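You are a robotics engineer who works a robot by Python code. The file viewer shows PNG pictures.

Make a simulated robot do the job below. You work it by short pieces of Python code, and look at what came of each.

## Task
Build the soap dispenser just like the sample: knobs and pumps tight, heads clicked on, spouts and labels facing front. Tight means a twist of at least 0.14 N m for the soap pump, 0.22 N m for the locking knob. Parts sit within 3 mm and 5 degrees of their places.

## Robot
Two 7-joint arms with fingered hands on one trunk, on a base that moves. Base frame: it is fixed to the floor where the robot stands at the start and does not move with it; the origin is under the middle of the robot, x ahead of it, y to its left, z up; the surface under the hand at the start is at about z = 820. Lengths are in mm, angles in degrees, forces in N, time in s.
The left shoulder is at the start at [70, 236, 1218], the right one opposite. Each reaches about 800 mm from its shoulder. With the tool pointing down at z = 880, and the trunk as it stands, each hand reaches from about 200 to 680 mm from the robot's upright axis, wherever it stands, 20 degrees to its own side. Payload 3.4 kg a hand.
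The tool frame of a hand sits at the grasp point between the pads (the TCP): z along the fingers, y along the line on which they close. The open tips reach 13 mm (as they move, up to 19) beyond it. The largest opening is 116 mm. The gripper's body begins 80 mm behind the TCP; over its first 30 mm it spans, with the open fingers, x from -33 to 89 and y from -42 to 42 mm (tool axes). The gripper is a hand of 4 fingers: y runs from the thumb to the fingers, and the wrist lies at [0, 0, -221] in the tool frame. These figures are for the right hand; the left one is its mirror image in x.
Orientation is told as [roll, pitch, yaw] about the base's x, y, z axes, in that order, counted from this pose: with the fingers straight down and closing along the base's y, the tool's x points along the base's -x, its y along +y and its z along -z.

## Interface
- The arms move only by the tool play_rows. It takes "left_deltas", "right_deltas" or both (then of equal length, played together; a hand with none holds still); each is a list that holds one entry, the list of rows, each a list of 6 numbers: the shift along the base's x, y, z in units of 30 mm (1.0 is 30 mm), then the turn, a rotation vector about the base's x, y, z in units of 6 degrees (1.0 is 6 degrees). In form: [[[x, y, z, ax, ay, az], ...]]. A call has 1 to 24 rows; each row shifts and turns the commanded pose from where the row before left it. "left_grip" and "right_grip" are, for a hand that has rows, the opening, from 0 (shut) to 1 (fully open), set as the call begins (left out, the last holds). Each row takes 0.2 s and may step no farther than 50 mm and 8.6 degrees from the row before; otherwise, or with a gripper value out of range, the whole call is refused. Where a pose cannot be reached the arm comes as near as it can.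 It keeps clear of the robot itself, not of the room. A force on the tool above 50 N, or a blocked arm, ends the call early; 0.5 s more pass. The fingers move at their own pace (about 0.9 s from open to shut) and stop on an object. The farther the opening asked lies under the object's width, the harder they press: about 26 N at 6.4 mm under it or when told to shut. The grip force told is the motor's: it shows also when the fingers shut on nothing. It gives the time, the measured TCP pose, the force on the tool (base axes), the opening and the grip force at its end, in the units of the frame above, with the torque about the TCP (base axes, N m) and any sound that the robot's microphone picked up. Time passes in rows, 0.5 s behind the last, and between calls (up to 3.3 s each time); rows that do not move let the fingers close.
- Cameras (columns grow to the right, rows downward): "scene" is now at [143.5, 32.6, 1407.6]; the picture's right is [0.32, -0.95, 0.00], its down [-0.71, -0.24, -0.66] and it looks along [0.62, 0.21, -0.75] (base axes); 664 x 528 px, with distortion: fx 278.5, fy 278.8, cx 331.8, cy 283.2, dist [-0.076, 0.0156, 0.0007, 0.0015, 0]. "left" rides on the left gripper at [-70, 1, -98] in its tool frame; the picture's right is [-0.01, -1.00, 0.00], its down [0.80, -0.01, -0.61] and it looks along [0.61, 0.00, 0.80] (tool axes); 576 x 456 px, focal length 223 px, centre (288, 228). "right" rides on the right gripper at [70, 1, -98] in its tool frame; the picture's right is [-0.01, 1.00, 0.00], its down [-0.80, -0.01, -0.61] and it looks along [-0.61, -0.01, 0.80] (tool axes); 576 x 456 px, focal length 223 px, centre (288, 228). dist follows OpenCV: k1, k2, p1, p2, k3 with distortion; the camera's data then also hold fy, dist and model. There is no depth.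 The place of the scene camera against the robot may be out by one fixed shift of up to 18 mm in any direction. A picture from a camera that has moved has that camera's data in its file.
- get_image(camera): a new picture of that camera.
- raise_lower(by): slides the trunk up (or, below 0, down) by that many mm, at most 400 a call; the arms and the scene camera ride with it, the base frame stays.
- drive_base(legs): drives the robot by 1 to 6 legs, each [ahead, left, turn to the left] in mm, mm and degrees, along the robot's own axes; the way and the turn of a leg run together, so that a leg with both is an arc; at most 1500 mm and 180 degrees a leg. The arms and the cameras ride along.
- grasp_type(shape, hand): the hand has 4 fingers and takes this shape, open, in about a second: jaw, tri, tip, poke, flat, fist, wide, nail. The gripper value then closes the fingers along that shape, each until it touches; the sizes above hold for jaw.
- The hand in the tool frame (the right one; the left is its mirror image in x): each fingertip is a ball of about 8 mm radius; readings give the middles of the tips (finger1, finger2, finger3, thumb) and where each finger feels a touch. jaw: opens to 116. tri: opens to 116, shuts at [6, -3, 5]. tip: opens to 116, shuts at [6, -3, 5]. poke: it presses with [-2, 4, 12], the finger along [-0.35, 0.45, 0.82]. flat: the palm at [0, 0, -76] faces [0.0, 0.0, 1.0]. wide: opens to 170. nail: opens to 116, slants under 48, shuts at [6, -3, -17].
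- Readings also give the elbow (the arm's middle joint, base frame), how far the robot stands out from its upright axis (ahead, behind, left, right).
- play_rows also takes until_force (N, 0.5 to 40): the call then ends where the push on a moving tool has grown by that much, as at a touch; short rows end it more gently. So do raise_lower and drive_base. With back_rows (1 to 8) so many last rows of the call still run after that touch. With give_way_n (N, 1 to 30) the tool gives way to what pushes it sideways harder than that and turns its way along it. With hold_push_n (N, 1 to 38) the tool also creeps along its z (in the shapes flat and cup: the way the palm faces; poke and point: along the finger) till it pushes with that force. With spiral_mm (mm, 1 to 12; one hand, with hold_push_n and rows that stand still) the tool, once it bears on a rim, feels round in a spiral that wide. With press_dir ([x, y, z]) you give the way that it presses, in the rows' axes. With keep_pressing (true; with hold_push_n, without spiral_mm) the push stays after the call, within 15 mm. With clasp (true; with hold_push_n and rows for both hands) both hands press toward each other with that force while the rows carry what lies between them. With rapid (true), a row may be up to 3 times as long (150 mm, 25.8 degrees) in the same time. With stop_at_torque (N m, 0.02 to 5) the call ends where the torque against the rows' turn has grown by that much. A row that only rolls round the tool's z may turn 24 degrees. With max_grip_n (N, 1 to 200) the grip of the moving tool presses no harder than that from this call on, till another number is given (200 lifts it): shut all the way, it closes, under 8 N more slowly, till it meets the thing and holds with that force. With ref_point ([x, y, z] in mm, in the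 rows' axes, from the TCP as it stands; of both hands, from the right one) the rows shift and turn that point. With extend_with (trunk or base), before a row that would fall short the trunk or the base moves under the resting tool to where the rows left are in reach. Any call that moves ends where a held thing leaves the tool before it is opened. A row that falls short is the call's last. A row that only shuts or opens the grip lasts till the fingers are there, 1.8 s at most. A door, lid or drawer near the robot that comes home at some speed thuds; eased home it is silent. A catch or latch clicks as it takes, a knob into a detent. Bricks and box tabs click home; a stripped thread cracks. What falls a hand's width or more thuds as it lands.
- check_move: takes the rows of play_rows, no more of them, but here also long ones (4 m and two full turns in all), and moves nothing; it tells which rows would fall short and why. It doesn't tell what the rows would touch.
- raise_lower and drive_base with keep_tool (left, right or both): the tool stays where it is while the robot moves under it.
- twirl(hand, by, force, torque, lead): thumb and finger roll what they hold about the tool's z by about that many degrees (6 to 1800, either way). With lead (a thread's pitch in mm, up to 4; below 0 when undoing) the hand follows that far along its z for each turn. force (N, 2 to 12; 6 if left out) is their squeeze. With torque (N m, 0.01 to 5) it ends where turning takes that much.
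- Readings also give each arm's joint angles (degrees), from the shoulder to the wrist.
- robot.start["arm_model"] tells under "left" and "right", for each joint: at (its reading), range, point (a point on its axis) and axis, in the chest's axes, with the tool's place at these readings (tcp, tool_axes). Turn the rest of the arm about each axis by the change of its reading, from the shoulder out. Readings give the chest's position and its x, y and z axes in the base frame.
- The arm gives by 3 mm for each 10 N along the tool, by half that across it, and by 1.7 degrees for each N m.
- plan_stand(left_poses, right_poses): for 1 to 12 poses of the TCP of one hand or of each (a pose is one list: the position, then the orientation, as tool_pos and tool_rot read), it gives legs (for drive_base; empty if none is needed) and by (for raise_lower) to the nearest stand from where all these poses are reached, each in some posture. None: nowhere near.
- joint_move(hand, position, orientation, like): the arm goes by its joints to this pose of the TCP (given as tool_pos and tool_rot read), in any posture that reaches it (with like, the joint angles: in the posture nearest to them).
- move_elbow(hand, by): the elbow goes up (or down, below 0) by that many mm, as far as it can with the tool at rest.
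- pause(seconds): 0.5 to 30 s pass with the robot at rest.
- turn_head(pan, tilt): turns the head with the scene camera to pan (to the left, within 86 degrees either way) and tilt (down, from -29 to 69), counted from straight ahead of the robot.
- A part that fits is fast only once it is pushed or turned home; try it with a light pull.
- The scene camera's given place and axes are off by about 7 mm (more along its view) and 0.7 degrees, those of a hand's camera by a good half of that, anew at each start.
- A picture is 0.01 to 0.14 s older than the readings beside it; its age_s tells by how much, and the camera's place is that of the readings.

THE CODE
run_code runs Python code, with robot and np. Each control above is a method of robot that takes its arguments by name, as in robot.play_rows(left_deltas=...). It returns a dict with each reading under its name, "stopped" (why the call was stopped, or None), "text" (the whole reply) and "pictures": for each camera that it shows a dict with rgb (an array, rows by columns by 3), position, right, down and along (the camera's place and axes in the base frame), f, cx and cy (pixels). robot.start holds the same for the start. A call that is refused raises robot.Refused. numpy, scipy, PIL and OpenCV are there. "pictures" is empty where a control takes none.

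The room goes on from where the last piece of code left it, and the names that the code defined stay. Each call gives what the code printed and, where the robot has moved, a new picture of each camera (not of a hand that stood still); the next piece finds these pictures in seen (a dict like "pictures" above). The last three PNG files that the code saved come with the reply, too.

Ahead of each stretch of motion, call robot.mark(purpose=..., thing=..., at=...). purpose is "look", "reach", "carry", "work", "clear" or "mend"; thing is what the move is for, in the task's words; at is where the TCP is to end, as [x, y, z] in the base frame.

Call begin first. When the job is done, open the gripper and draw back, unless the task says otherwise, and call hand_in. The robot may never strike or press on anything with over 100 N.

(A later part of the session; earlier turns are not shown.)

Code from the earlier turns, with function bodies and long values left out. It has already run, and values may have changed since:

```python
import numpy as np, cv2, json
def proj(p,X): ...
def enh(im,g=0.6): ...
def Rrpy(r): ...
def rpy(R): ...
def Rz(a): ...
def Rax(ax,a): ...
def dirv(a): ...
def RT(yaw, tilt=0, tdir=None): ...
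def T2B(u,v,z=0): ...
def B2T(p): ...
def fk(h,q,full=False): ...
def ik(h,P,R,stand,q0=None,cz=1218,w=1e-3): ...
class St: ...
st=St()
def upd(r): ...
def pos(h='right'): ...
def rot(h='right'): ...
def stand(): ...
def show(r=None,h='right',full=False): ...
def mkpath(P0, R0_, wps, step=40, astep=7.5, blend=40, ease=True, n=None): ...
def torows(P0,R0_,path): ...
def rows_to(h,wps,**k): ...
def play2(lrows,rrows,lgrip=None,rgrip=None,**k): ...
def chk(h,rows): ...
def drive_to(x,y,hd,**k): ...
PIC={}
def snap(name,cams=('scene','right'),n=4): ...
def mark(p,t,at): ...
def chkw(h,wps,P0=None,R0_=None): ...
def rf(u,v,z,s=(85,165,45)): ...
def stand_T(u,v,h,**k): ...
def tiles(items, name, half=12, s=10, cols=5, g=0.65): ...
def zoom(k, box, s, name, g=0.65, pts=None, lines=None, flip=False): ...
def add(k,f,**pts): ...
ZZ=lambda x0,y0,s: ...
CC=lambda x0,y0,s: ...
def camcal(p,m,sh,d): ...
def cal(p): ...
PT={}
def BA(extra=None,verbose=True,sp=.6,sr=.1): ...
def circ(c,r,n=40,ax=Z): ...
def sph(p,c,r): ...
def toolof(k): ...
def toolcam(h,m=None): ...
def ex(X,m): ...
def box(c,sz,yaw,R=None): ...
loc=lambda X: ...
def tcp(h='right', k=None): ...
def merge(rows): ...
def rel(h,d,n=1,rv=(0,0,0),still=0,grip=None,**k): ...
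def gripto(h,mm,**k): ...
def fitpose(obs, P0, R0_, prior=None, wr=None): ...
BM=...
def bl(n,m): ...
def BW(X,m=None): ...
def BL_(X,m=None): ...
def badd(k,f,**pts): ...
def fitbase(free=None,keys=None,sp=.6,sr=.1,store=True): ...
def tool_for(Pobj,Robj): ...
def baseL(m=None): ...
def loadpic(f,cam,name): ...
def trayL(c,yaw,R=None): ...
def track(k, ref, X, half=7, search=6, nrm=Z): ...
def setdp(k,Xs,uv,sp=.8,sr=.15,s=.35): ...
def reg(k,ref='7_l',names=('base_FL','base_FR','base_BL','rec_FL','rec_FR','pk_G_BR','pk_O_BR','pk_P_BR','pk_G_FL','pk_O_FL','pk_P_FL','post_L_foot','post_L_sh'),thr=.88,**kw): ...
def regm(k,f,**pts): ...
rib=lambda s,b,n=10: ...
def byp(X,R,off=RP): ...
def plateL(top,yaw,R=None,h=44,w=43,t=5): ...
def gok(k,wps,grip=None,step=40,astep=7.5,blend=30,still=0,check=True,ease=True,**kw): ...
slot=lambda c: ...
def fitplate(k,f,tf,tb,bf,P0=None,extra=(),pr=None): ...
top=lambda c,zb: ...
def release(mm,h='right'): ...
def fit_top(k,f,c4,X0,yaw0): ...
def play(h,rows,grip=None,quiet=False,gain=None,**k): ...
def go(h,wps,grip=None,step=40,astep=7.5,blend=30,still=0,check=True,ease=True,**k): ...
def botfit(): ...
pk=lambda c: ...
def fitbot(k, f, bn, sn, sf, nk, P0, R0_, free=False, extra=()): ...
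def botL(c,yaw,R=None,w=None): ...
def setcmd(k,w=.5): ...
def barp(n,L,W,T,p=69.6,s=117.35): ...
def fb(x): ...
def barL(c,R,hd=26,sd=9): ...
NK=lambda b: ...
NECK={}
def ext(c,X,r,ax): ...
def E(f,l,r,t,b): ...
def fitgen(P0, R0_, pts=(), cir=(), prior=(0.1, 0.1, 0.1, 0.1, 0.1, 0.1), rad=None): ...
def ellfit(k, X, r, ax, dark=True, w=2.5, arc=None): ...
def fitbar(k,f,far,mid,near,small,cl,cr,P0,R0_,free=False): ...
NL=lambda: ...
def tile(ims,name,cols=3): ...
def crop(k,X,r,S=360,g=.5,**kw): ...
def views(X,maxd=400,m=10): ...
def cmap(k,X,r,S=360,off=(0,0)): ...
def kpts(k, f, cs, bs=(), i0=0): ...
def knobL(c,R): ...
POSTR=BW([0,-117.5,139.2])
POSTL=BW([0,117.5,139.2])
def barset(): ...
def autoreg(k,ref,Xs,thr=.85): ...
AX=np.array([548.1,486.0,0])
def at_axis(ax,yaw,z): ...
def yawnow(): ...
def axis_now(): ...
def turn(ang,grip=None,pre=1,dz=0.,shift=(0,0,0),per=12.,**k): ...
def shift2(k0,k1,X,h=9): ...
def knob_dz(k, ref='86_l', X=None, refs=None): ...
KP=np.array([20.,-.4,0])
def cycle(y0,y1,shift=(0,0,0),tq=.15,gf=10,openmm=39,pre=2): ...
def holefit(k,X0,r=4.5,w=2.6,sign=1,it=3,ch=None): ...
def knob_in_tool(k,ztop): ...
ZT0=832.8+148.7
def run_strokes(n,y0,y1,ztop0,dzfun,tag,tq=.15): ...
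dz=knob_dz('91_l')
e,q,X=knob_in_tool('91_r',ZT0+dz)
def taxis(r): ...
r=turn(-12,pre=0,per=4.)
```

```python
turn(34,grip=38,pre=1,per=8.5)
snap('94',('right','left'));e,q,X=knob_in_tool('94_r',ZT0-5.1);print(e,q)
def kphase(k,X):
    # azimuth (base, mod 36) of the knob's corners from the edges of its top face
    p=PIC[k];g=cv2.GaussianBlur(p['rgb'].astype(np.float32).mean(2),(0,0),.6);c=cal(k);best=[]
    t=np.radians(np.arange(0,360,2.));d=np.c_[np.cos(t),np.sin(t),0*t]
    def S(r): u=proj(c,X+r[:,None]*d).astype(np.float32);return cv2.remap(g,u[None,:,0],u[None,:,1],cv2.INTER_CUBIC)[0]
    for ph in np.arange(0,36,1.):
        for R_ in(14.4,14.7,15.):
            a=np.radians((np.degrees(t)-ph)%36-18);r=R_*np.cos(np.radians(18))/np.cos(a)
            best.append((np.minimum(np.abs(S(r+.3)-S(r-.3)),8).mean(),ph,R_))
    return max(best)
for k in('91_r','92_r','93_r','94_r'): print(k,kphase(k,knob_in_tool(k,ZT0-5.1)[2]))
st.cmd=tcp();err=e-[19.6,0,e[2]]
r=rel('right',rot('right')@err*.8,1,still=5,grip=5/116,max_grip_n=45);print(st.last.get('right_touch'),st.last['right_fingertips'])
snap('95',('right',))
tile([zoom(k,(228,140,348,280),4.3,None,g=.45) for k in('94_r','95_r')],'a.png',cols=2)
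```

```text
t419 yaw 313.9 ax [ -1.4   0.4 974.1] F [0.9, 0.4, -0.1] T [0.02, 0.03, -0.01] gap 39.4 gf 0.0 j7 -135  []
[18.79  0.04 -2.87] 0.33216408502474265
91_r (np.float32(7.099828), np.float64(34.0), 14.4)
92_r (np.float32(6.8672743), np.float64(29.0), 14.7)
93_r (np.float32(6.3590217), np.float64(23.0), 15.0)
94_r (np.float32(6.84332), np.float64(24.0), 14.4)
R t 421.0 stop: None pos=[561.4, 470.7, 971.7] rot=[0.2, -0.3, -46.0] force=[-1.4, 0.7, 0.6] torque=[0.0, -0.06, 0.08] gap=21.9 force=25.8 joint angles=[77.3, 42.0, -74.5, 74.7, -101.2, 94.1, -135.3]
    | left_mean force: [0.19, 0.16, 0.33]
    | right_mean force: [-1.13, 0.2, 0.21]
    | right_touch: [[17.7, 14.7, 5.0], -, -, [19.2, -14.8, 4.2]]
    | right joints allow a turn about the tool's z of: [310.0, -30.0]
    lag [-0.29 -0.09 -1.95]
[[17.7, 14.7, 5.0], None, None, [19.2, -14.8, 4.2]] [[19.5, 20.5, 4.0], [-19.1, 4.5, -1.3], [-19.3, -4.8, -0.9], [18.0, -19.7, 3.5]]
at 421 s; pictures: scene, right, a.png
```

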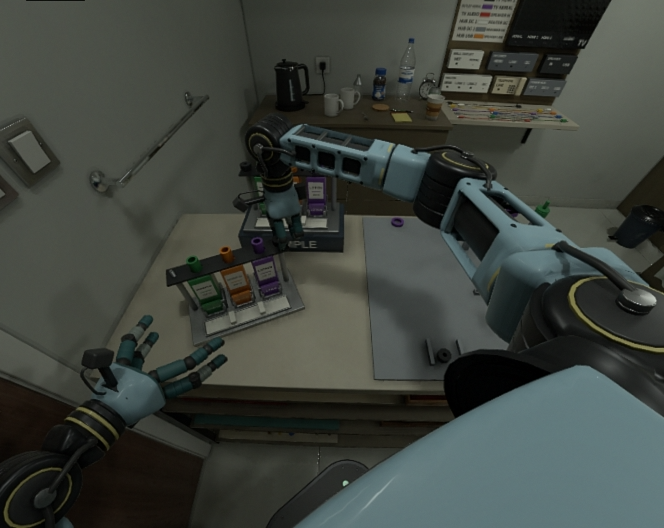

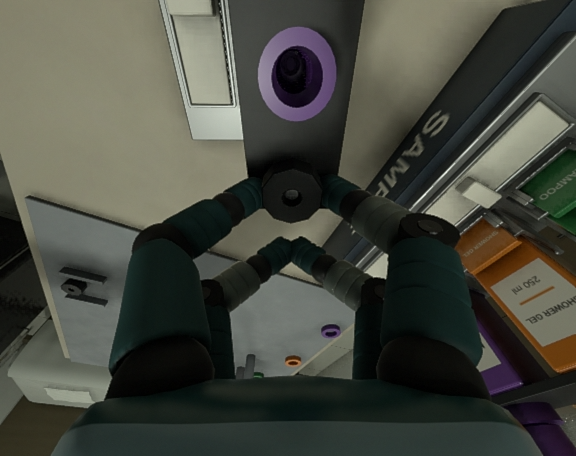

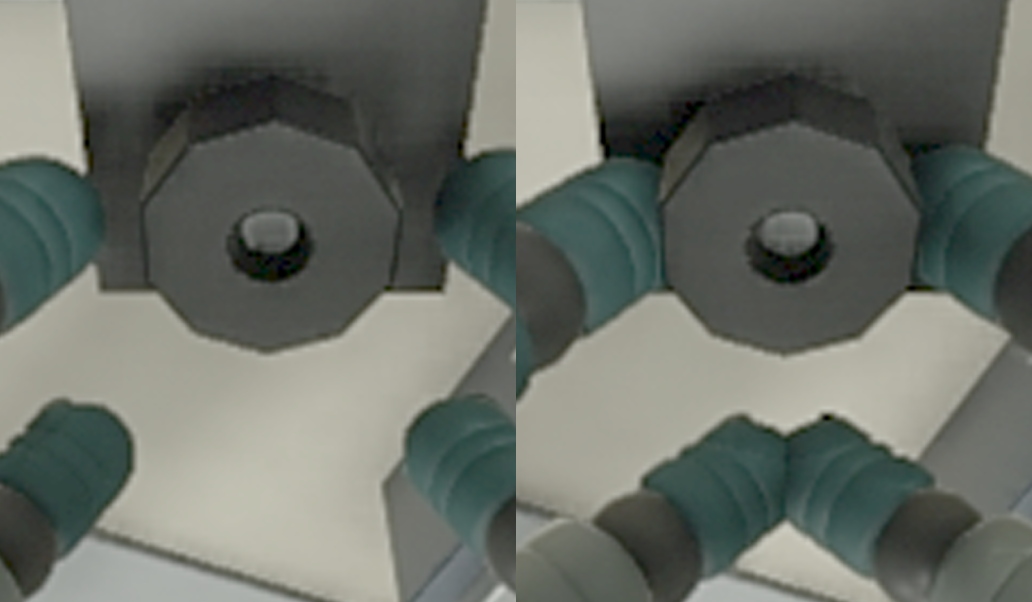

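```python
r=turn(-18,pre=0,per=3.,stop_at_torque=0.33);print('torque about the post',taxis(r),st.last.get('right_touch'),st.last['right_fingertips'])
snap('96',('right','left'))
for k in('95_r','96_r'): e,q,X=knob_in_tool(k,ZT0-5.1);print(k,kphase(k,X),e)
tile([zoom(k,(228,140,348,280),4.3,None,g=.45) for k in('95_r','96_r')],'a.png',cols=2)
```

```text
t423 yaw 296.4 ax [  2.4  -5.1 971.2] F [0.5, -4.5, 0.0] T [-0.02, -0.06, 0.29] gap 21.6 gf 26.4 j7 -117  []
torque about the post 0.2572387912774331 [[18.9, 14.3, 4.0], None, None, [19.6, -13.7, 3.9]] [[19.4, 18.7, 3.5], [-19.1, 4.5, -1.3], [-18.9, -5.1, -0.5], [17.5, -18.7, 4.0]]
95_r (np.float32(7.1328564), np.float64(22.0), 14.4) [19.96  0.4  -5.08]
96_r (np.float32(1.4404565), np.float64(4.0), 15.0) [19.18  0.03 -4.78]
at 423 s; pictures: scene, right, a.png
```

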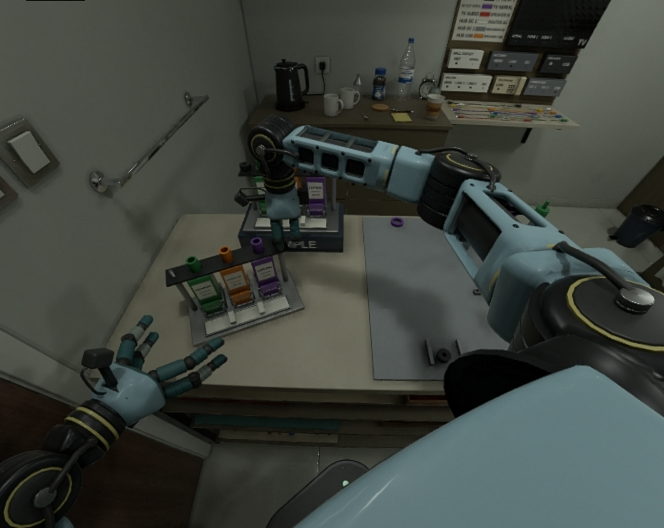

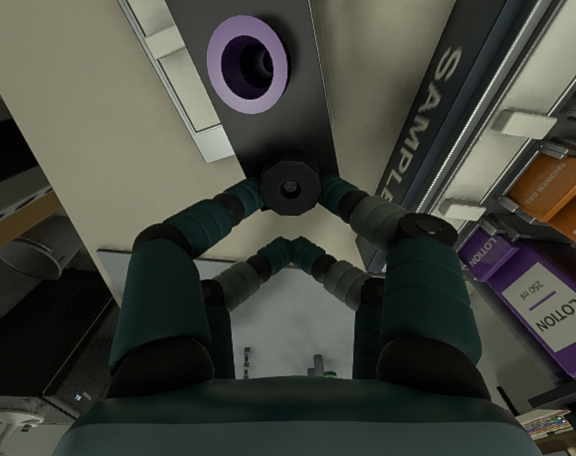

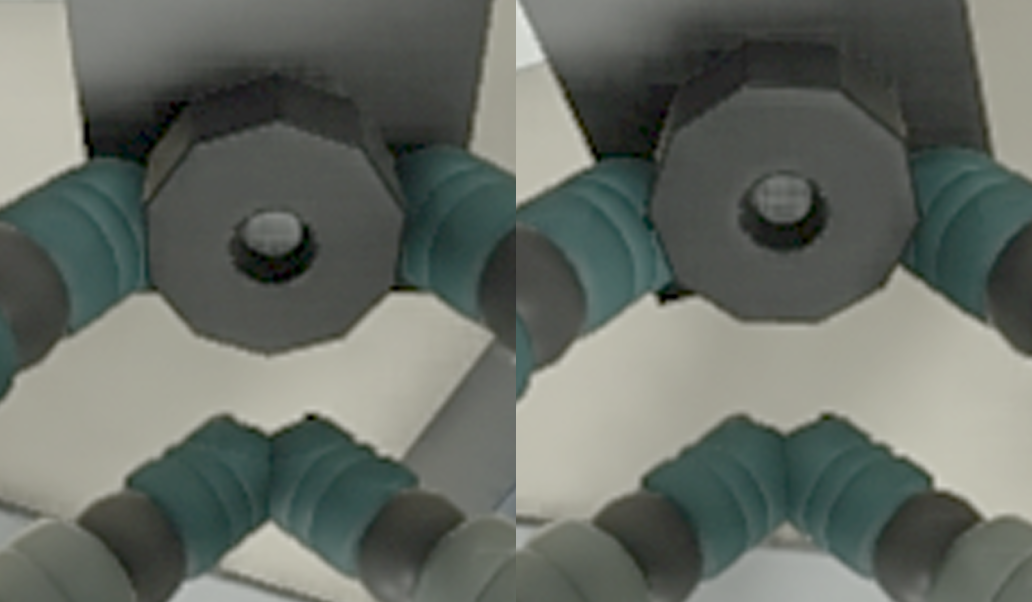

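```python
for i in range(2):
    r=robot.pause(seconds=0.5);upd(r);print(r['time'],r['right_wrist_torque'],r['right_contact_force'],r.get('right_mean force'),taxis(r))
snap('97',('right','left'))
for k in('95_r','96_r','97_r'):
    Pt,Rt_=toolof(k);X0=Pt+Rt_@[20 if k=='95_r' else 23.5,0,-4.8];X,q=holefit(k,X0);print(k,kphase(k,X),Rt_.T@(X-Pt))
for n,X in(('baseFL',BW(bl('base_FL',BM))),('baseFR',BW(bl('base_FR',BM))),('postL',POSTL),('neckP',BW(NECK['P'])),('neckG',BW(NECK['G'])),('ref ring',PT['ringP']),('ref mat',PT['matFL'])): print(n,shift2('83_l','97_l',X).round(2))
```

```text
423.7 [-0.05, -0.05, 0.26] [0.2, -4.6, 0.3] [-0.02, -5.21, 0.35] 0.21144769450293888
424.2 [-0.04, -0.06, 0.3] [-0.3, -4.5, 0.7] [0.11, -5.12, -0.21] 0.2545860084068552
95_r (np.float32(7.107616), np.float64(22.0), 14.4) [19.81  0.45 -4.8 ]
96_r (np.float32(7.0120716), np.float64(19.0), 14.4) [24.13 -0.14 -4.8 ]
97_r (np.float32(7.1582193), np.float64(21.0), 14.4) [24.25 -0.28 -4.8 ]
baseFL [-0.42  0.37]
baseFR [-0.03 -0.14]
postL [-0.82  0.39]
neckP [-0.11  0.44]
neckG [-0.75  0.6 ]
ref ring [-0.23  0.02]
ref mat [-0.04  0.25]
at 424 s; pictures: scene
```

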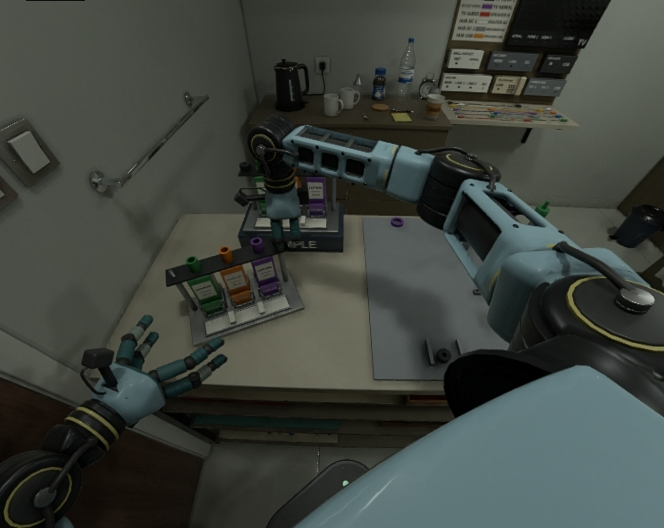

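```python
gripto('right',38);st.cmd=tcp()
AXn=np.array([AX[0]-.3,AX[1]-.2])
R4=RT(327)
go('right',[(np.r_[AXn,974.5]-RT(312)@[12,0,0],RT(312)),(np.r_[AXn,974.5],R4)],step=6,astep=6,blend=5,still=1)
print(st.last.get('right_touch'))
snap('98',('right','left'))
Pt,Rt_=toolof('98_r');X,q=holefit('98_r',Pt+Rt_@[0,0,974.5-(ZT0-5.1)]);e=Rt_.T@(X-Pt);print(e,q,kphase('98_r',X))
zoom('98_r',(218,120,358,300),5,'a.png',g=.45,lines=[circ(X,4.5),circ(X,14.3)])
```

```text
R t 426.3 stop: None pos=[559.9, 465.0, 972.2] rot=[-0.1, -0.2, -63.2] force=[-0.4, -0.2, 0.0] torque=[0.01, 0.01, -0.01] gap=37.3 force=0.1 joint angles=[76.5, 43.3, -73.6, 76.8, -101.3, 94.7, -117.5]
    | left_mean force: [-0.15, 0.02, 0.12]
    | right_mean force: [-0.09, -0.44, -0.12]
    | right joints allow a turn about the tool's z of: [290.0, -50.0]
R t 428.3 stop: None pos=[546.8, 488.5, 975.4] rot=[0.2, 0.2, -33.9] force=[0.0, 0.9, 0.1] torque=[-0.02, -0.03, 0.0] gap=37.3 force=0.0 joint angles=[78.3, 38.6, -75.0, 72.8, -100.9, 94.1, -145.9]
    | right joints allow a turn about the tool's z of: [320.0, -20.0]
    lag [-1.57  3.44  1.06]
None
[-2.07 -1.55 -1.92] 0.12287278467818234 (np.float32(7.092706), np.float64(24.0), 14.4)
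at 428 s; pictures: scene, right, a.png
```

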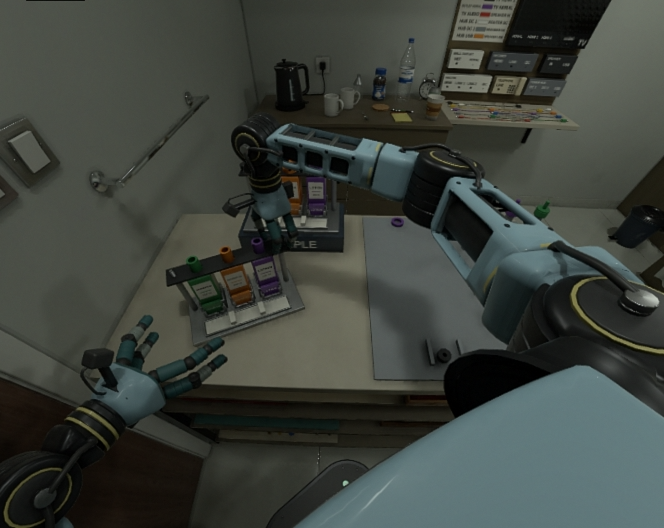

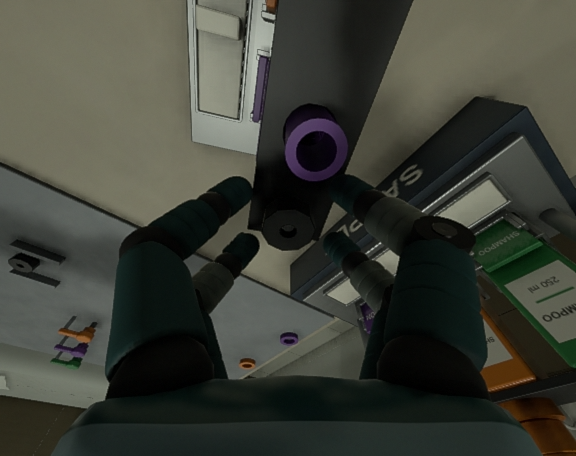

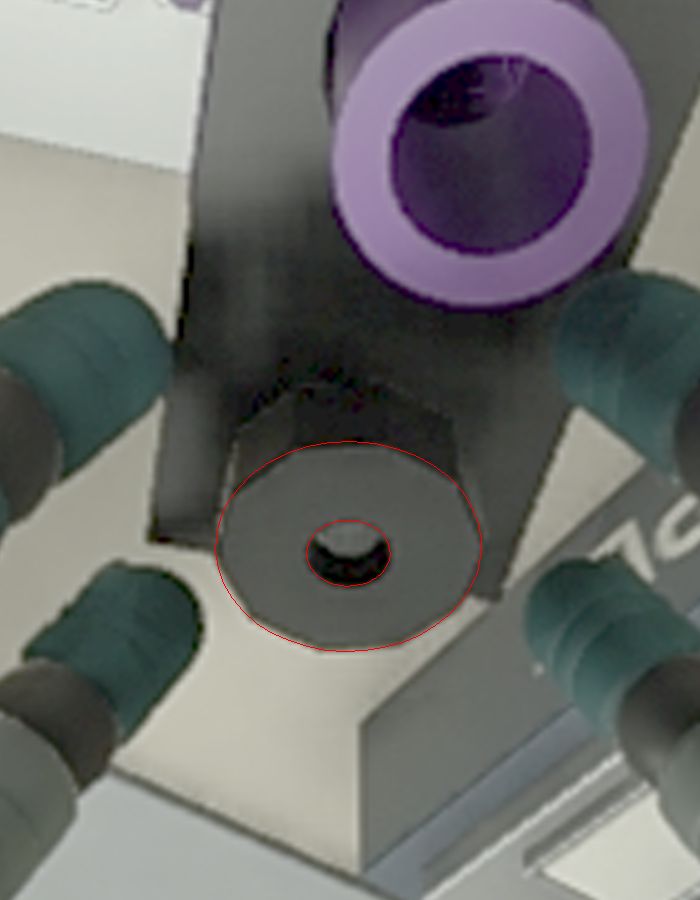

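```python
r=rel('right',rot('right')@[-1.8,-1.3,0],1,still=1)
r=rel('right',[0,0,0],1,still=6,grip=0,max_grip_n=26,give_way_n=2);print(st.last.get('right_touch'),st.last['right_fingertips'])
snap('99',('right','left'))
Pt,Rt_=toolof('99_r');X,q=holefit('99_r',Pt+Rt_@[0,0,-2]);e=Rt_.T@(X-Pt);print(e,q,kphase('99_r',X))
zoom('99_r',(218,120,358,300),5,'a.png',g=.45,lines=[circ(X,4.5)])
```

```text
R t 428.9 stop: None pos=[546.9, 485.1, 976.2] rot=[0.2, 0.4, -34.0] force=[-0.4, -0.3, -0.4] torque=[0.01, -0.02, -0.01] gap=37.3 force=0.0 joint angles=[78.2, 39.3, -74.9, 73.4, -100.8, 94.0, -145.9]
    | right joints allow a turn about the tool's z of: [320.0, -20.0]
    lag [-1.01  0.99  0.81]
R t 431.6 stop: None pos=[549.5, 485.9, 974.3] rot=[0.3, 0.6, -33.8] force=[2.8, -0.6, -0.6] torque=[0.06, 0.07, 0.12] gap=0.0 force=26.0 joint angles=[78.1, 39.5, -74.9, 73.5, -100.7, 93.8, -146.2]
    | left_mean force: [0.26, -0.16, 0.0]
    | right_mean force: [1.43, -1.29, -0.01]
    | right_touch: [-, [-16.0, 2.0, 1.5], [-14.1, -3.2, 1.6], -]
    | right joints allow a turn about the tool's z of: [320.0, -20.0]
[None, [-16.0, 2.0, 1.5], [-14.1, -3.2, 1.6], None] [[19.0, 7.2, 3.0], [-18.6, 4.6, 1.9], [-18.3, -3.9, 2.0], [20.2, -2.7, 3.1]]
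[ 0.87 -0.62 -1.99] 0.2043124553905935 (np.float32(2.935941), np.float64(22.0), 15.0)
at 432 s; pictures: scene, right, a.png
```

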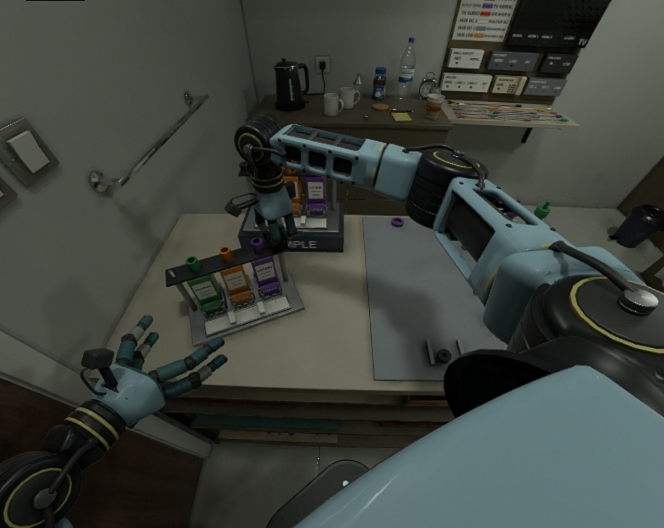

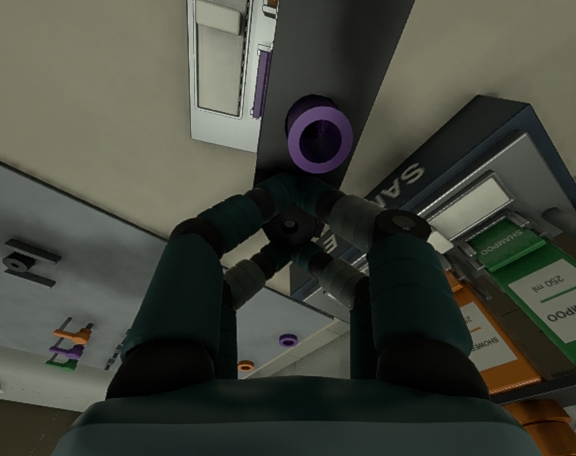

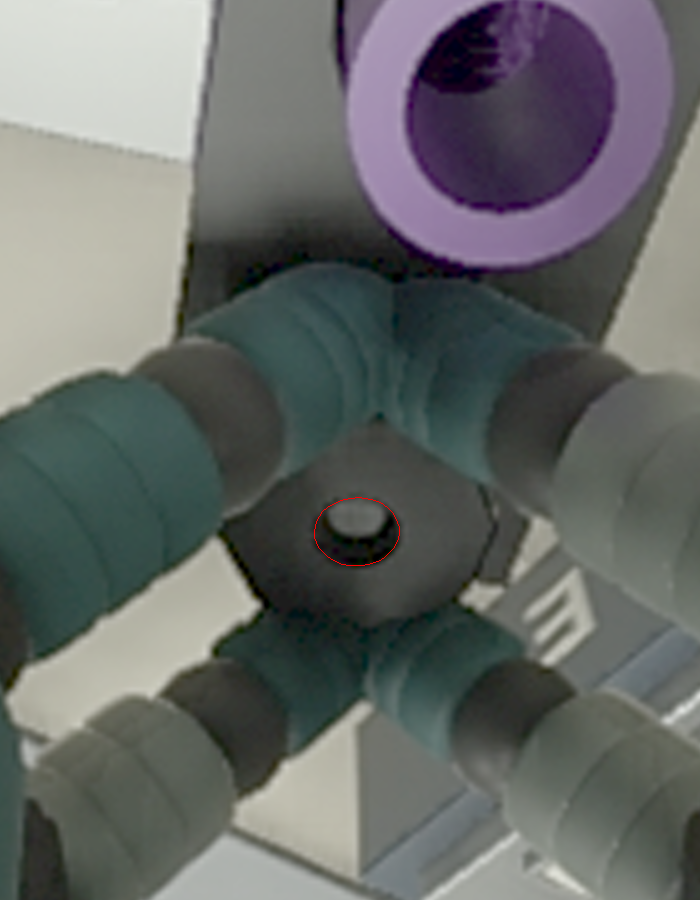

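```python
r=rel('right',[0,0,0],8,rv=(0,0,-20),stop_at_torque=0.26);print(st.last.get('right_touch'),st.last['right_fingertips'])
r=robot.pause(seconds=0.5);upd(r);print(r['right_wrist_torque'],r.get('right_mean force'))
snap('100',('right','left'))
zoom('100_r',(218,120,358,300),5,'a.png',g=.45)
```

```text
R t 433.6 stop: None pos=[549.6, 486.8, 975.0] rot=[0.0, 0.5, -53.2] force=[1.8, -2.3, -0.2] torque=[0.04, 0.01, 0.18] gap=0.0 force=25.8 joint angles=[77.7, 39.3, -74.1, 73.5, -101.4, 94.3, -126.7]
    | right joints allow a turn about the tool's z of: [300.0, -40.0]
    lag [ 0.04 -0.57  0.93]
None [[19.4, 7.6, 3.5], [-18.6, 4.6, 1.9], [-18.9, -2.0, 0.7], [19.7, 1.8, 1.4]]
[0.04, 0.01, 0.18] [1.73, -2.74, 0.33]
at 434 s; pictures: scene, right, a.png
```

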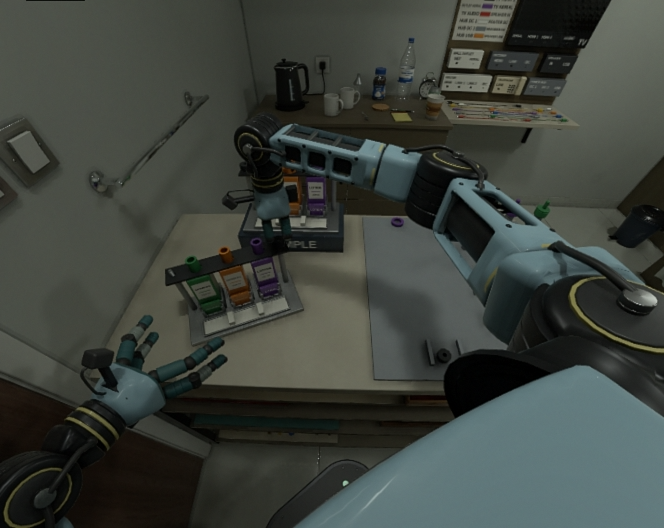

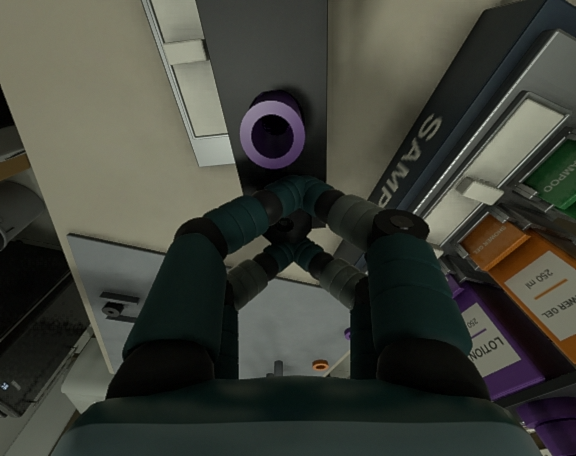

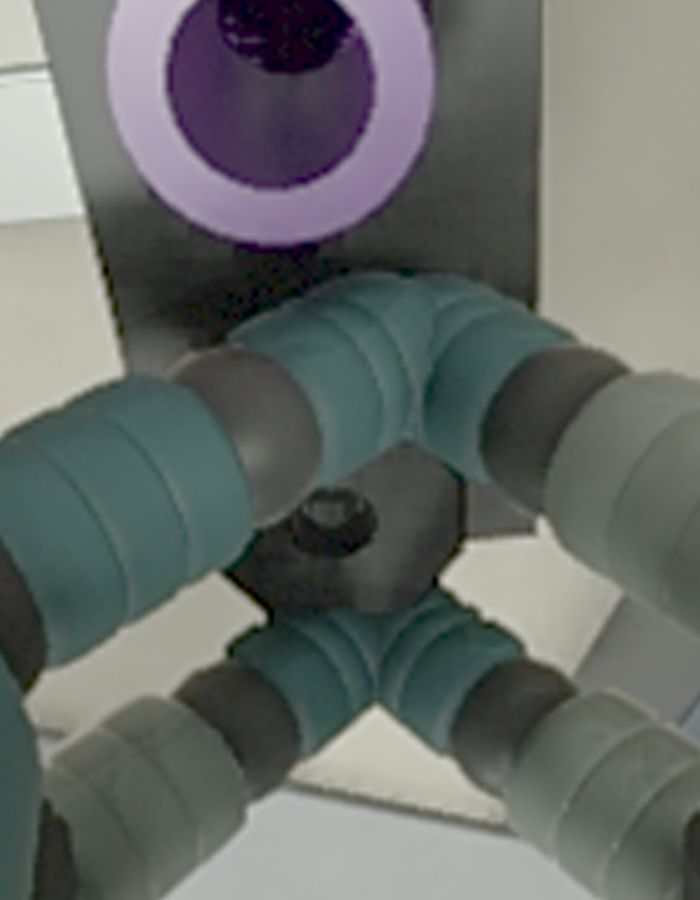

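```python
gripto('right',38);st.cmd=tcp()
go('right',[(np.r_[AXn,974.]-RT(311)@[19.3,0,0],RT(311))],step=7,still=1)
print(st.last.get('right_touch'))
snap('101',('right',))
Pt,Rt_=toolof('101_r');X,q=holefit('101_r',Pt+Rt_@[19.3,0,pos('right')[2]-(ZT0-5.1)]);e=Rt_.T@(X-Pt);print(e,q,kphase('101_r',X))
zoom('101_r',(228,140,348,280),5,'a.png',g=.45,lines=[circ(X,4.5),circ(X,14.3)])
```

```text
R t 436.0 stop: None pos=[546.9, 487.2, 976.7] rot=[0.2, 0.0, -53.9] force=[0.6, -0.2, 0.0] torque=[0.01, 0.02, -0.03] gap=38.3 force=0.2 joint angles=[77.9, 39.0, -74.2, 73.2, -101.5, 94.6, -126.2]
    | left_mean force: [-0.2, 0.21, 0.07]
    | right_mean force: [2.65, 0.78, -0.4]
    | right joints allow a turn about the tool's z of: [300.0, -40.0]
    lag [-1.68  0.42  3.22]
R t 437.6 stop: None pos=[560.5, 471.0, 973.0] rot=[-0.2, 0.1, -48.8] force=[-3.4, -2.5, -0.3] torque=[-0.02, -0.02, 0.05] gap=38.7 force=0.0 joint angles=[77.2, 42.2, -74.2, 75.0, -100.9, 94.2, -132.5]
    | right_touch: [-, -, -, [19.5, -21.2, 5.2]]
    | right joints allow a turn about the tool's z of: [310.0, -40.0]
    lag [-0.73 -0.85 -1.02]
[None, None, None, [19.5, -21.2, 5.2]]
[17.57  2.07 -3.41] 0.14096794058809015 (np.float32(1.8419672), np.float64(15.0), 15.0)
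at 438 s; pictures: scene, right, a.png
```

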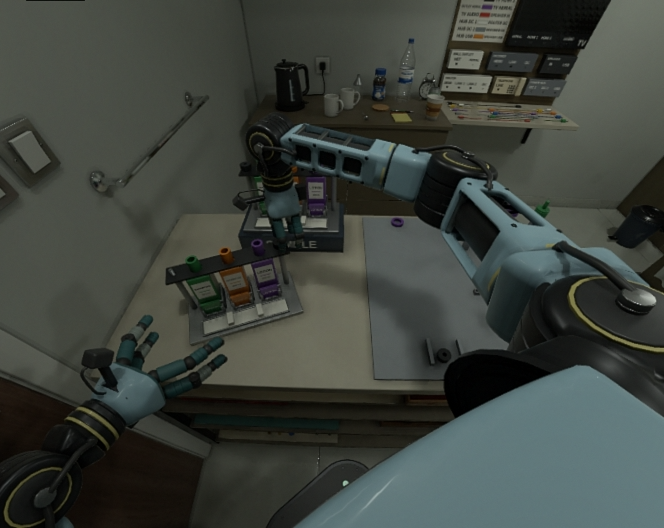

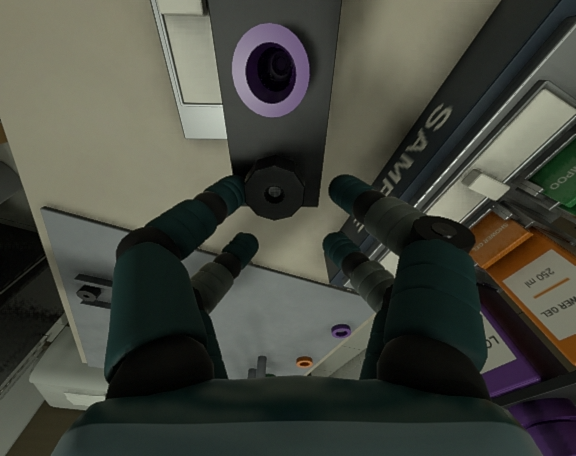

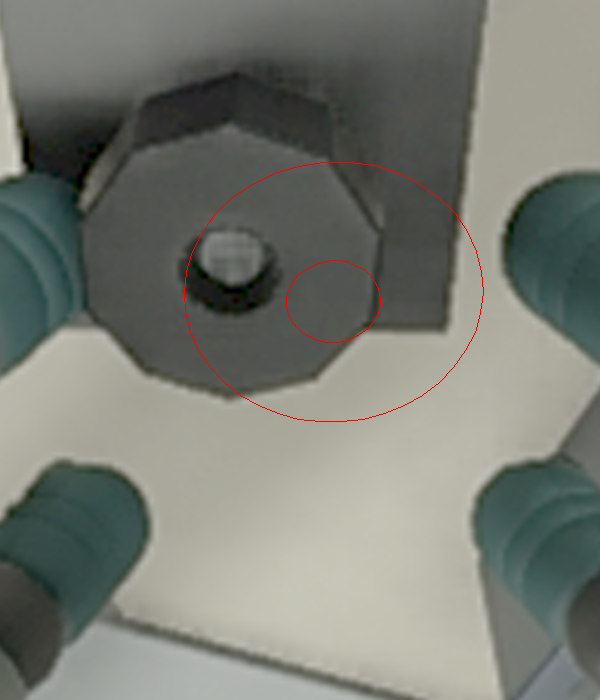

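```python
snap('101',('scene','right','left'))
for k in('99_l','100_l','101_l'):
    print(k,[ (n,shift2('83_l',k,X,h=11).round(1).tolist()) for n,X in(('baseFL',BW(bl('base_FL',BM))),('baseFR',BW(bl('base_FR',BM))),('postL',POSTL),('ring',PT['ringP']))])
Pt,Rt_=toolof('101_r');X,q=holefit('101_r',Pt+Rt_@[21,-7.5,-3.4]);e=Rt_.T@(X-Pt);print(e,q,kphase('101_r',X),X-POSTR)
zoom('101_l',(130,40,370,280),4.4,'a.png',g=.6,lines=baseL()+barset())
```

```text
99_l [('baseFL', [-0.4000000059604645, 0.6000000238418579]), ('baseFR', [-0.0, 0.20000000298023224]), ('postL', [-0.800000011920929, 0.30000001192092896]), ('ring', [0.0, -0.10000000149011612])]
100_l [('baseFL', [-3.299999952316284, 0.6000000238418579]), ('baseFR', [0.10000000149011612, 1.7999999523162842]), ('postL', [-2.5999999046325684, -0.30000001192092896]), ('ring', [-0.10000000149011612, -0.0])]
101_l [('baseFL', [-5.699999809265137, 0.20000000298023224]), ('baseFR', [1.600000023841858, 4.5]), ('postL', [-2.4000000953674316, -1.2000000476837158]), ('ring', [-0.20000000298023224, 0.30000001192092896])]
[20.74 -7.69 -3.4 ] 0.22781038028760525 (np.float32(7.1451464), np.float64(21.0), 14.4) [-8.3  -6.2   4.42]
at 438 s; pictures: a.png
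```

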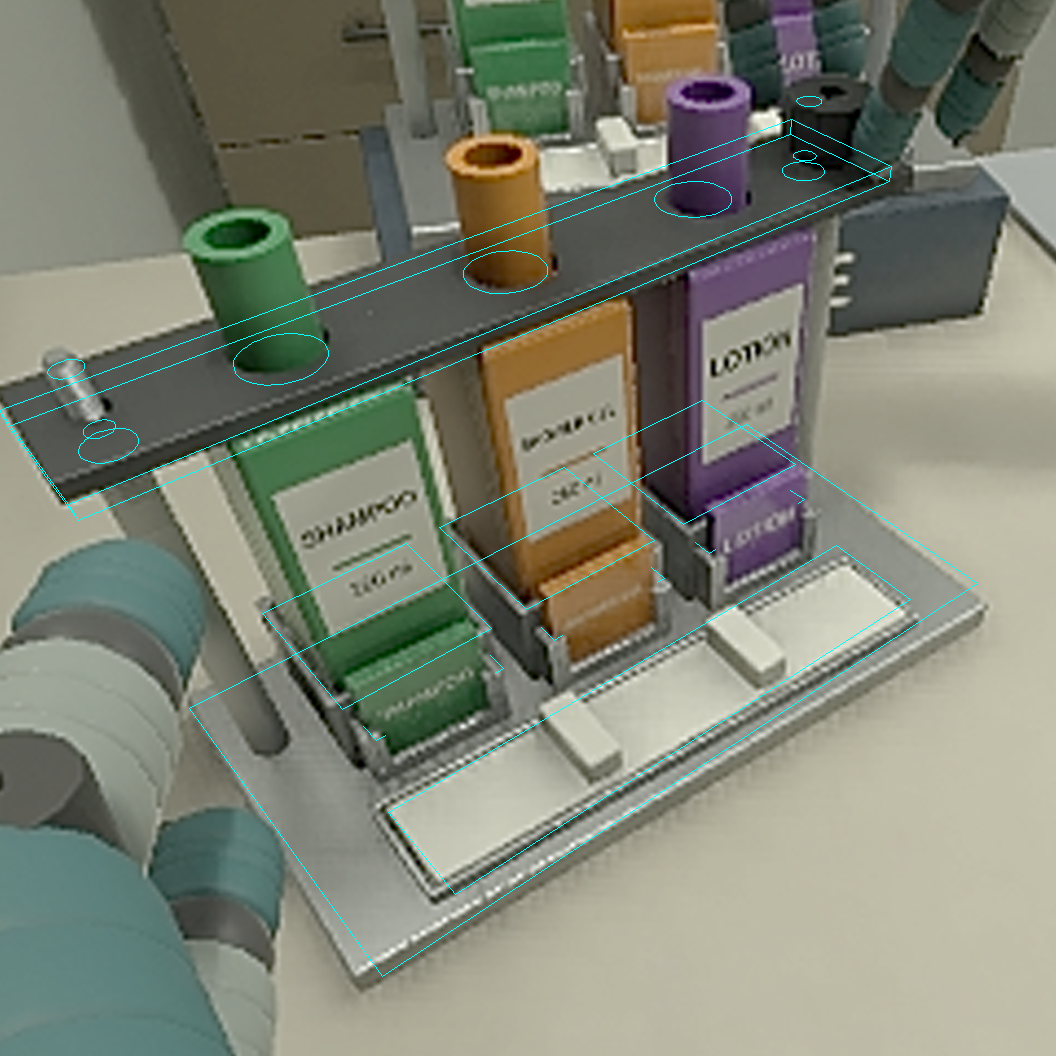

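```python
r=rel('right',rot('right')@[1.6,-7.0,0],2,still=1)
snap('102',('right','left'))
Pt,Rt_=toolof('102_r');X,q=holefit('102_r',Pt+Rt_@[19.3,0,-3.2]);e=Rt_.T@(X-Pt);print(e,q,kphase('102_r',X),st.last.get('right_touch'))
if np.abs(e[:2]-[19.2,0]).max()<2.2 and q<.45:
    r=rel('right',rot('right')@np.r_[(e[:2]-[19.,0])*.7,0],1,still=6,grip=0,max_grip_n=200);print(st.last.get('right_touch'),st.last['right_fingertips'])
    KP=np.array([19.3,0,0])
    r=turn(-17,pre=0,per=2.2,stop_at_torque=0.34);print('torque about the post',taxis(r),st.last.get('right_touch'))
    snap('103',('right','left'))
    tile([zoom(k,(228,140,348,280),4.3,None,g=.45) for k in('102_r','103_r')],'a.png',cols=2)
    print([(n,shift2('102_l','103_l',X,h=11).round(1).tolist()) for n,X in(('baseFL',BW(bl('base_FL',BM))),('baseFR',BW(bl('base_FR',BM))),('postL',POSTL),('ring',PT['ringP']))])
```

```text
R t 438.9 stop: None pos=[554.6, 467.9, 973.5] rot=[-0.1, 0.3, -48.9] force=[-0.2, -1.2, -0.5] torque=[0.03, 0.01, 0.01] gap=36.1 force=0.2 joint angles=[76.9, 42.9, -74.2, 77.0, -100.8, 94.2, -131.1]
    | right_touch: [-, -, -, [20.4, -16.8, 3.4]]
    | right joints allow a turn about the tool's z of: [310.0, -40.0]
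    lag [ 0.15  0.51 -1.02]
[19.1 -2.6 -3.2] 0.2641286200243925 (np.float32(7.60491), np.float64(20.0), 14.4) [None, None, None, [20.4, -16.8, 3.4]]
at 439 s; pictures: scene, right
```

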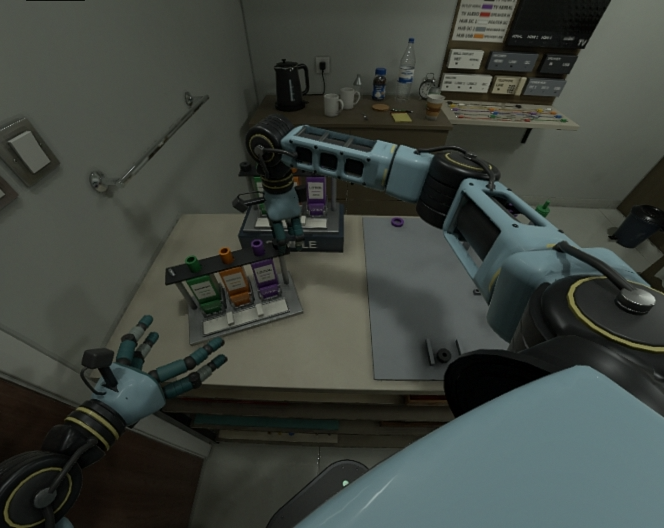

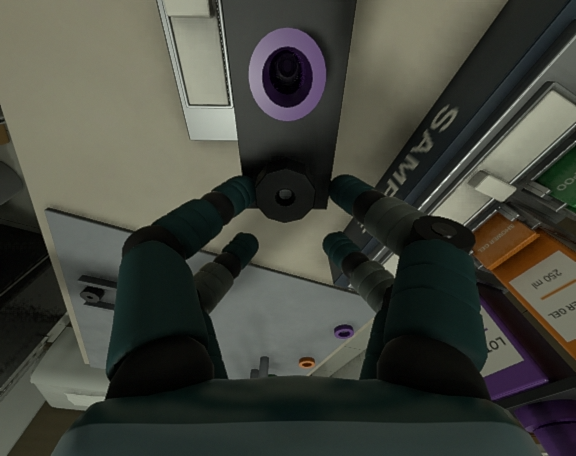

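```python
r=rel('right',rot('right')@[0.2,-2.2,0],1,still=7,grip=0,max_grip_n=200);print(st.last.get('right_touch'),st.last['right_fingertips'])
snap('102b',('right','left'))
KP=np.array([19.3,0,0])
r=turn(-18,pre=0,per=2.2,stop_at_torque=0.34);print('torque about the post',taxis(r),st.last.get('right_touch'))
snap('103',('right','left'))
tile([zoom(k,(228,140,348,280),4.3,None,g=.45) for k in('102b_r','103_r')],'a.png',cols=2)
print([(n,shift2('102_l','103_l',X,h=11).round(1).tolist()) for n,X in(('baseFL',BW(bl('base_FL',BM))),('baseFR',BW(bl('base_FR',BM))),('postL',POSTL),('ring',PT['ringP']))])
```

```text
R t 441.1 stop: None pos=[552.2, 467.4, 972.1] rot=[0.0, 0.2, -48.9] force=[1.2, 1.6, -0.2] torque=[0.05, -0.06, 0.04] gap=19.4 force=26.2 joint angles=[76.6, 43.4, -74.2, 78.1, -100.9, 94.1, -130.5]
    | left_mean force: [-0.06, 0.01, -0.05]
    | right_mean force: [0.61, 0.59, 0.81]
    | right_touch: [[17.9, 14.2, 4.3], -, -, [19.1, -14.9, 3.5]]
    | right joints allow a turn about the tool's z of: [310.0, -40.0]
    lag [ 0.16  0.66 -1.88]
[[17.9, 14.2, 4.3], None, None, [19.1, -14.9, 3.5]] [[18.8, 18.4, 4.0], [-18.8, 4.1, 3.0], [-18.4, -4.6, 2.4], [19.3, -20.2, 2.9]]
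t444 yaw 293.4 ax [ -7.6  -2.2 973. ] F [0.1, 8.6, 1.1] T [0.03, 0.0, 0.17] gap 19.0 gf 26.1 j7 -111  []
torque about the post 0.23768977021758436 [[17.4, 14.0, 3.8], None, None, [18.5, -15.6, 3.3]]
[('baseFL', [0.6000000238418579, -0.30000001192092896]), ('baseFR', [0.699999988079071, -0.30000001192092896]), ('postL', [1.2000000476837158, -0.8999999761581421]), ('ring', [0.5, 0.0])]
at 444 s; pictures: scene, right, a.png
```

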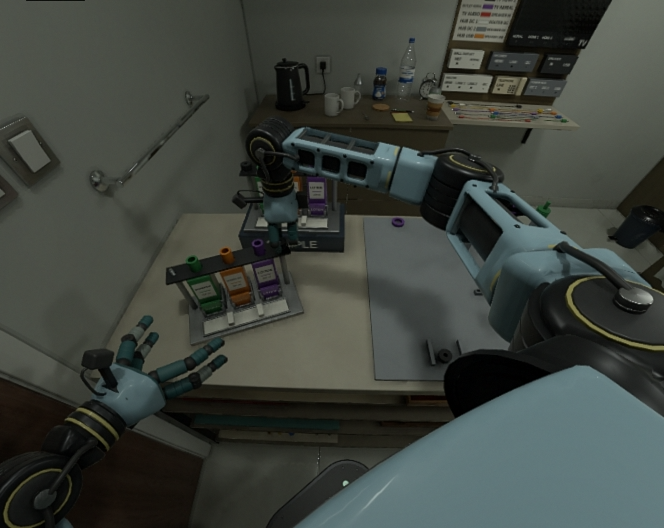

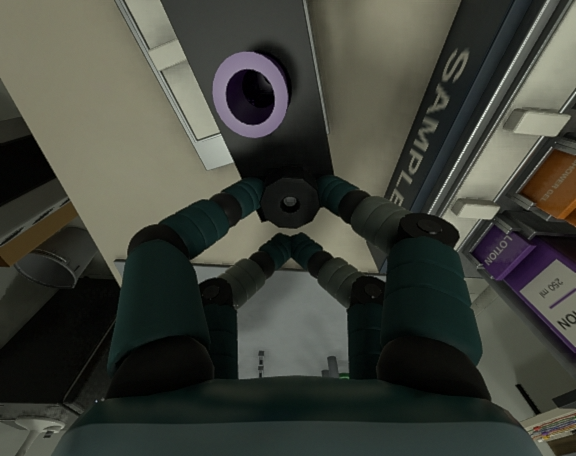

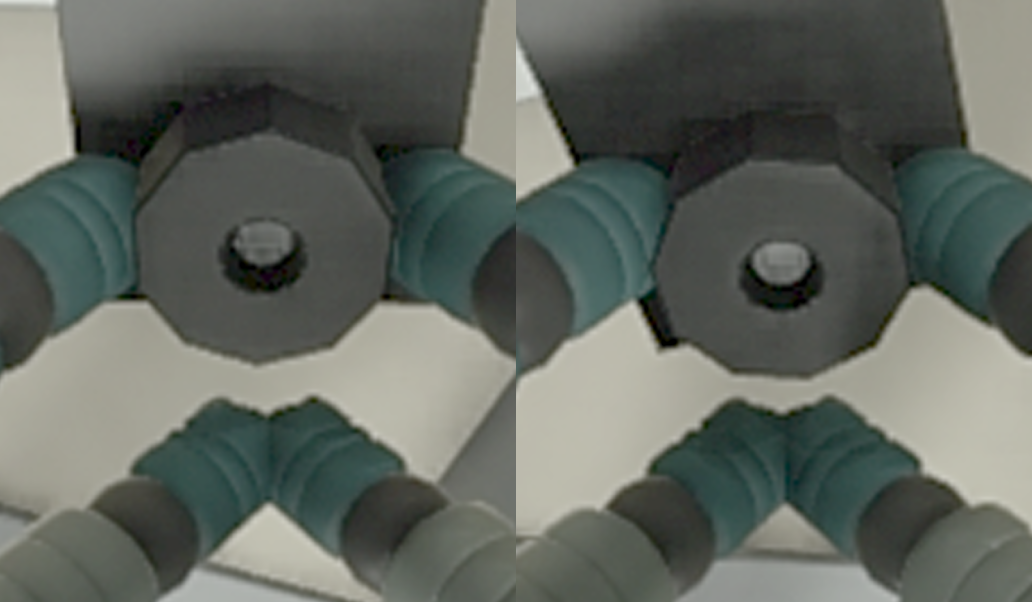

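```python
def kmeas(tag,guess=(19.3,0),zt=None):
    snap(tag,('right','left'));k=tag+'_r';Pt,Rt_=toolof(k);z=-3. if zt is None else (pos('right')[2]+Pt[2])/2-zt
    best=None
    for dx,dy in((0,0),(3,0),(-3,0),(0,3),(0,-3)):
        X,q=holefit(k,Pt+Rt_@[guess[0]+dx,guess[1]+dy,z]);ph=kphase(k,X) if q<.5 else (0,0,0)
        if best is None or ph[0]>best[1][0]: best=(X,ph,q)
        if ph[0]>6: break
    X,ph,q=best;e=Rt_.T@(X-Pt);c=((yawnow()+180-ph[1])+18)%36-18
    print('   knob in tool',e.round(1),'phase',ph[1],'score %.1f c %.0f'%(ph[0],c));return e,ph[1],c
turn(22,grip=38,pre=2,per=8.5)
e,ph0,c=kmeas('104',zt=ZT0-5.1)
st.cmd=tcp();r=rel('right',rot('right')@np.r_[(e[:2]-[19.3,0])*.8,0],1,still=7,grip=0,max_grip_n=200);print(st.last.get('right_touch'))
e,ph0,c=kmeas('105',zt=ZT0-5.1)
r=turn(-25.5,pre=0,per=8.5,stop_at_torque=0.42);print('torque about the post',taxis(r))
e,ph1,c=kmeas('106',zt=ZT0-5.1)
tile([zoom(k,(228,140,348,280),4.3,None,g=.45) for k in('105_r','106_r')],'a.png',cols=2)
```

```text
t447 yaw 315.0 ax [ -8.6  -4.8 972.5] F [0.1, -0.2, 0.9] T [0.05, -0.02, 0.01] gap 38.5 gf 0.0 j7 -135  []
   knob in tool [18.3 -0.1 -3. ] phase 17.0 score 7.1 c 10
R t 449.3 stop: None pos=[553.1, 465.9, 971.8] rot=[0.0, 0.2, -45.0] force=[0.4, -1.0, -0.7] torque=[0.02, -0.05, 0.01] gap=15.7 force=26.4 joint angles=[76.7, 43.4, -74.2, 77.8, -100.7, 94.1, -134.5]
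    | left_mean force: [-0.03, -0.17, 0.01]
    | right_mean force: [-0.18, -0.25, 0.13]
    | right_touch: [[19.1, 15.1, 3.8], -, -, [17.7, -14.0, 4.0]]
    | right joints allow a turn about the tool's z of: [310.0, -30.0]
    lag [-0.16 -0.33 -1.54]
[[19.1, 15.1, 3.8], None, None, [17.7, -14.0, 4.0]]
   knob in tool [19.7  0.5 -4.6] phase 19.0 score 7.2 c 8
t450 yaw 289.6 ax [ -6.9  -9.2 971.4] F [1.2, -6.4, -0.4] T [-0.04, -0.02, 0.25] gap 15.5 gf 26.2 j7 -108  []
torque about the post 0.2303831025892836
   knob in tool [23.6 -0.1 -4.8] phase 14.0 score 6.9 c -12
at 450 s; pictures: scene, right, a.png
```

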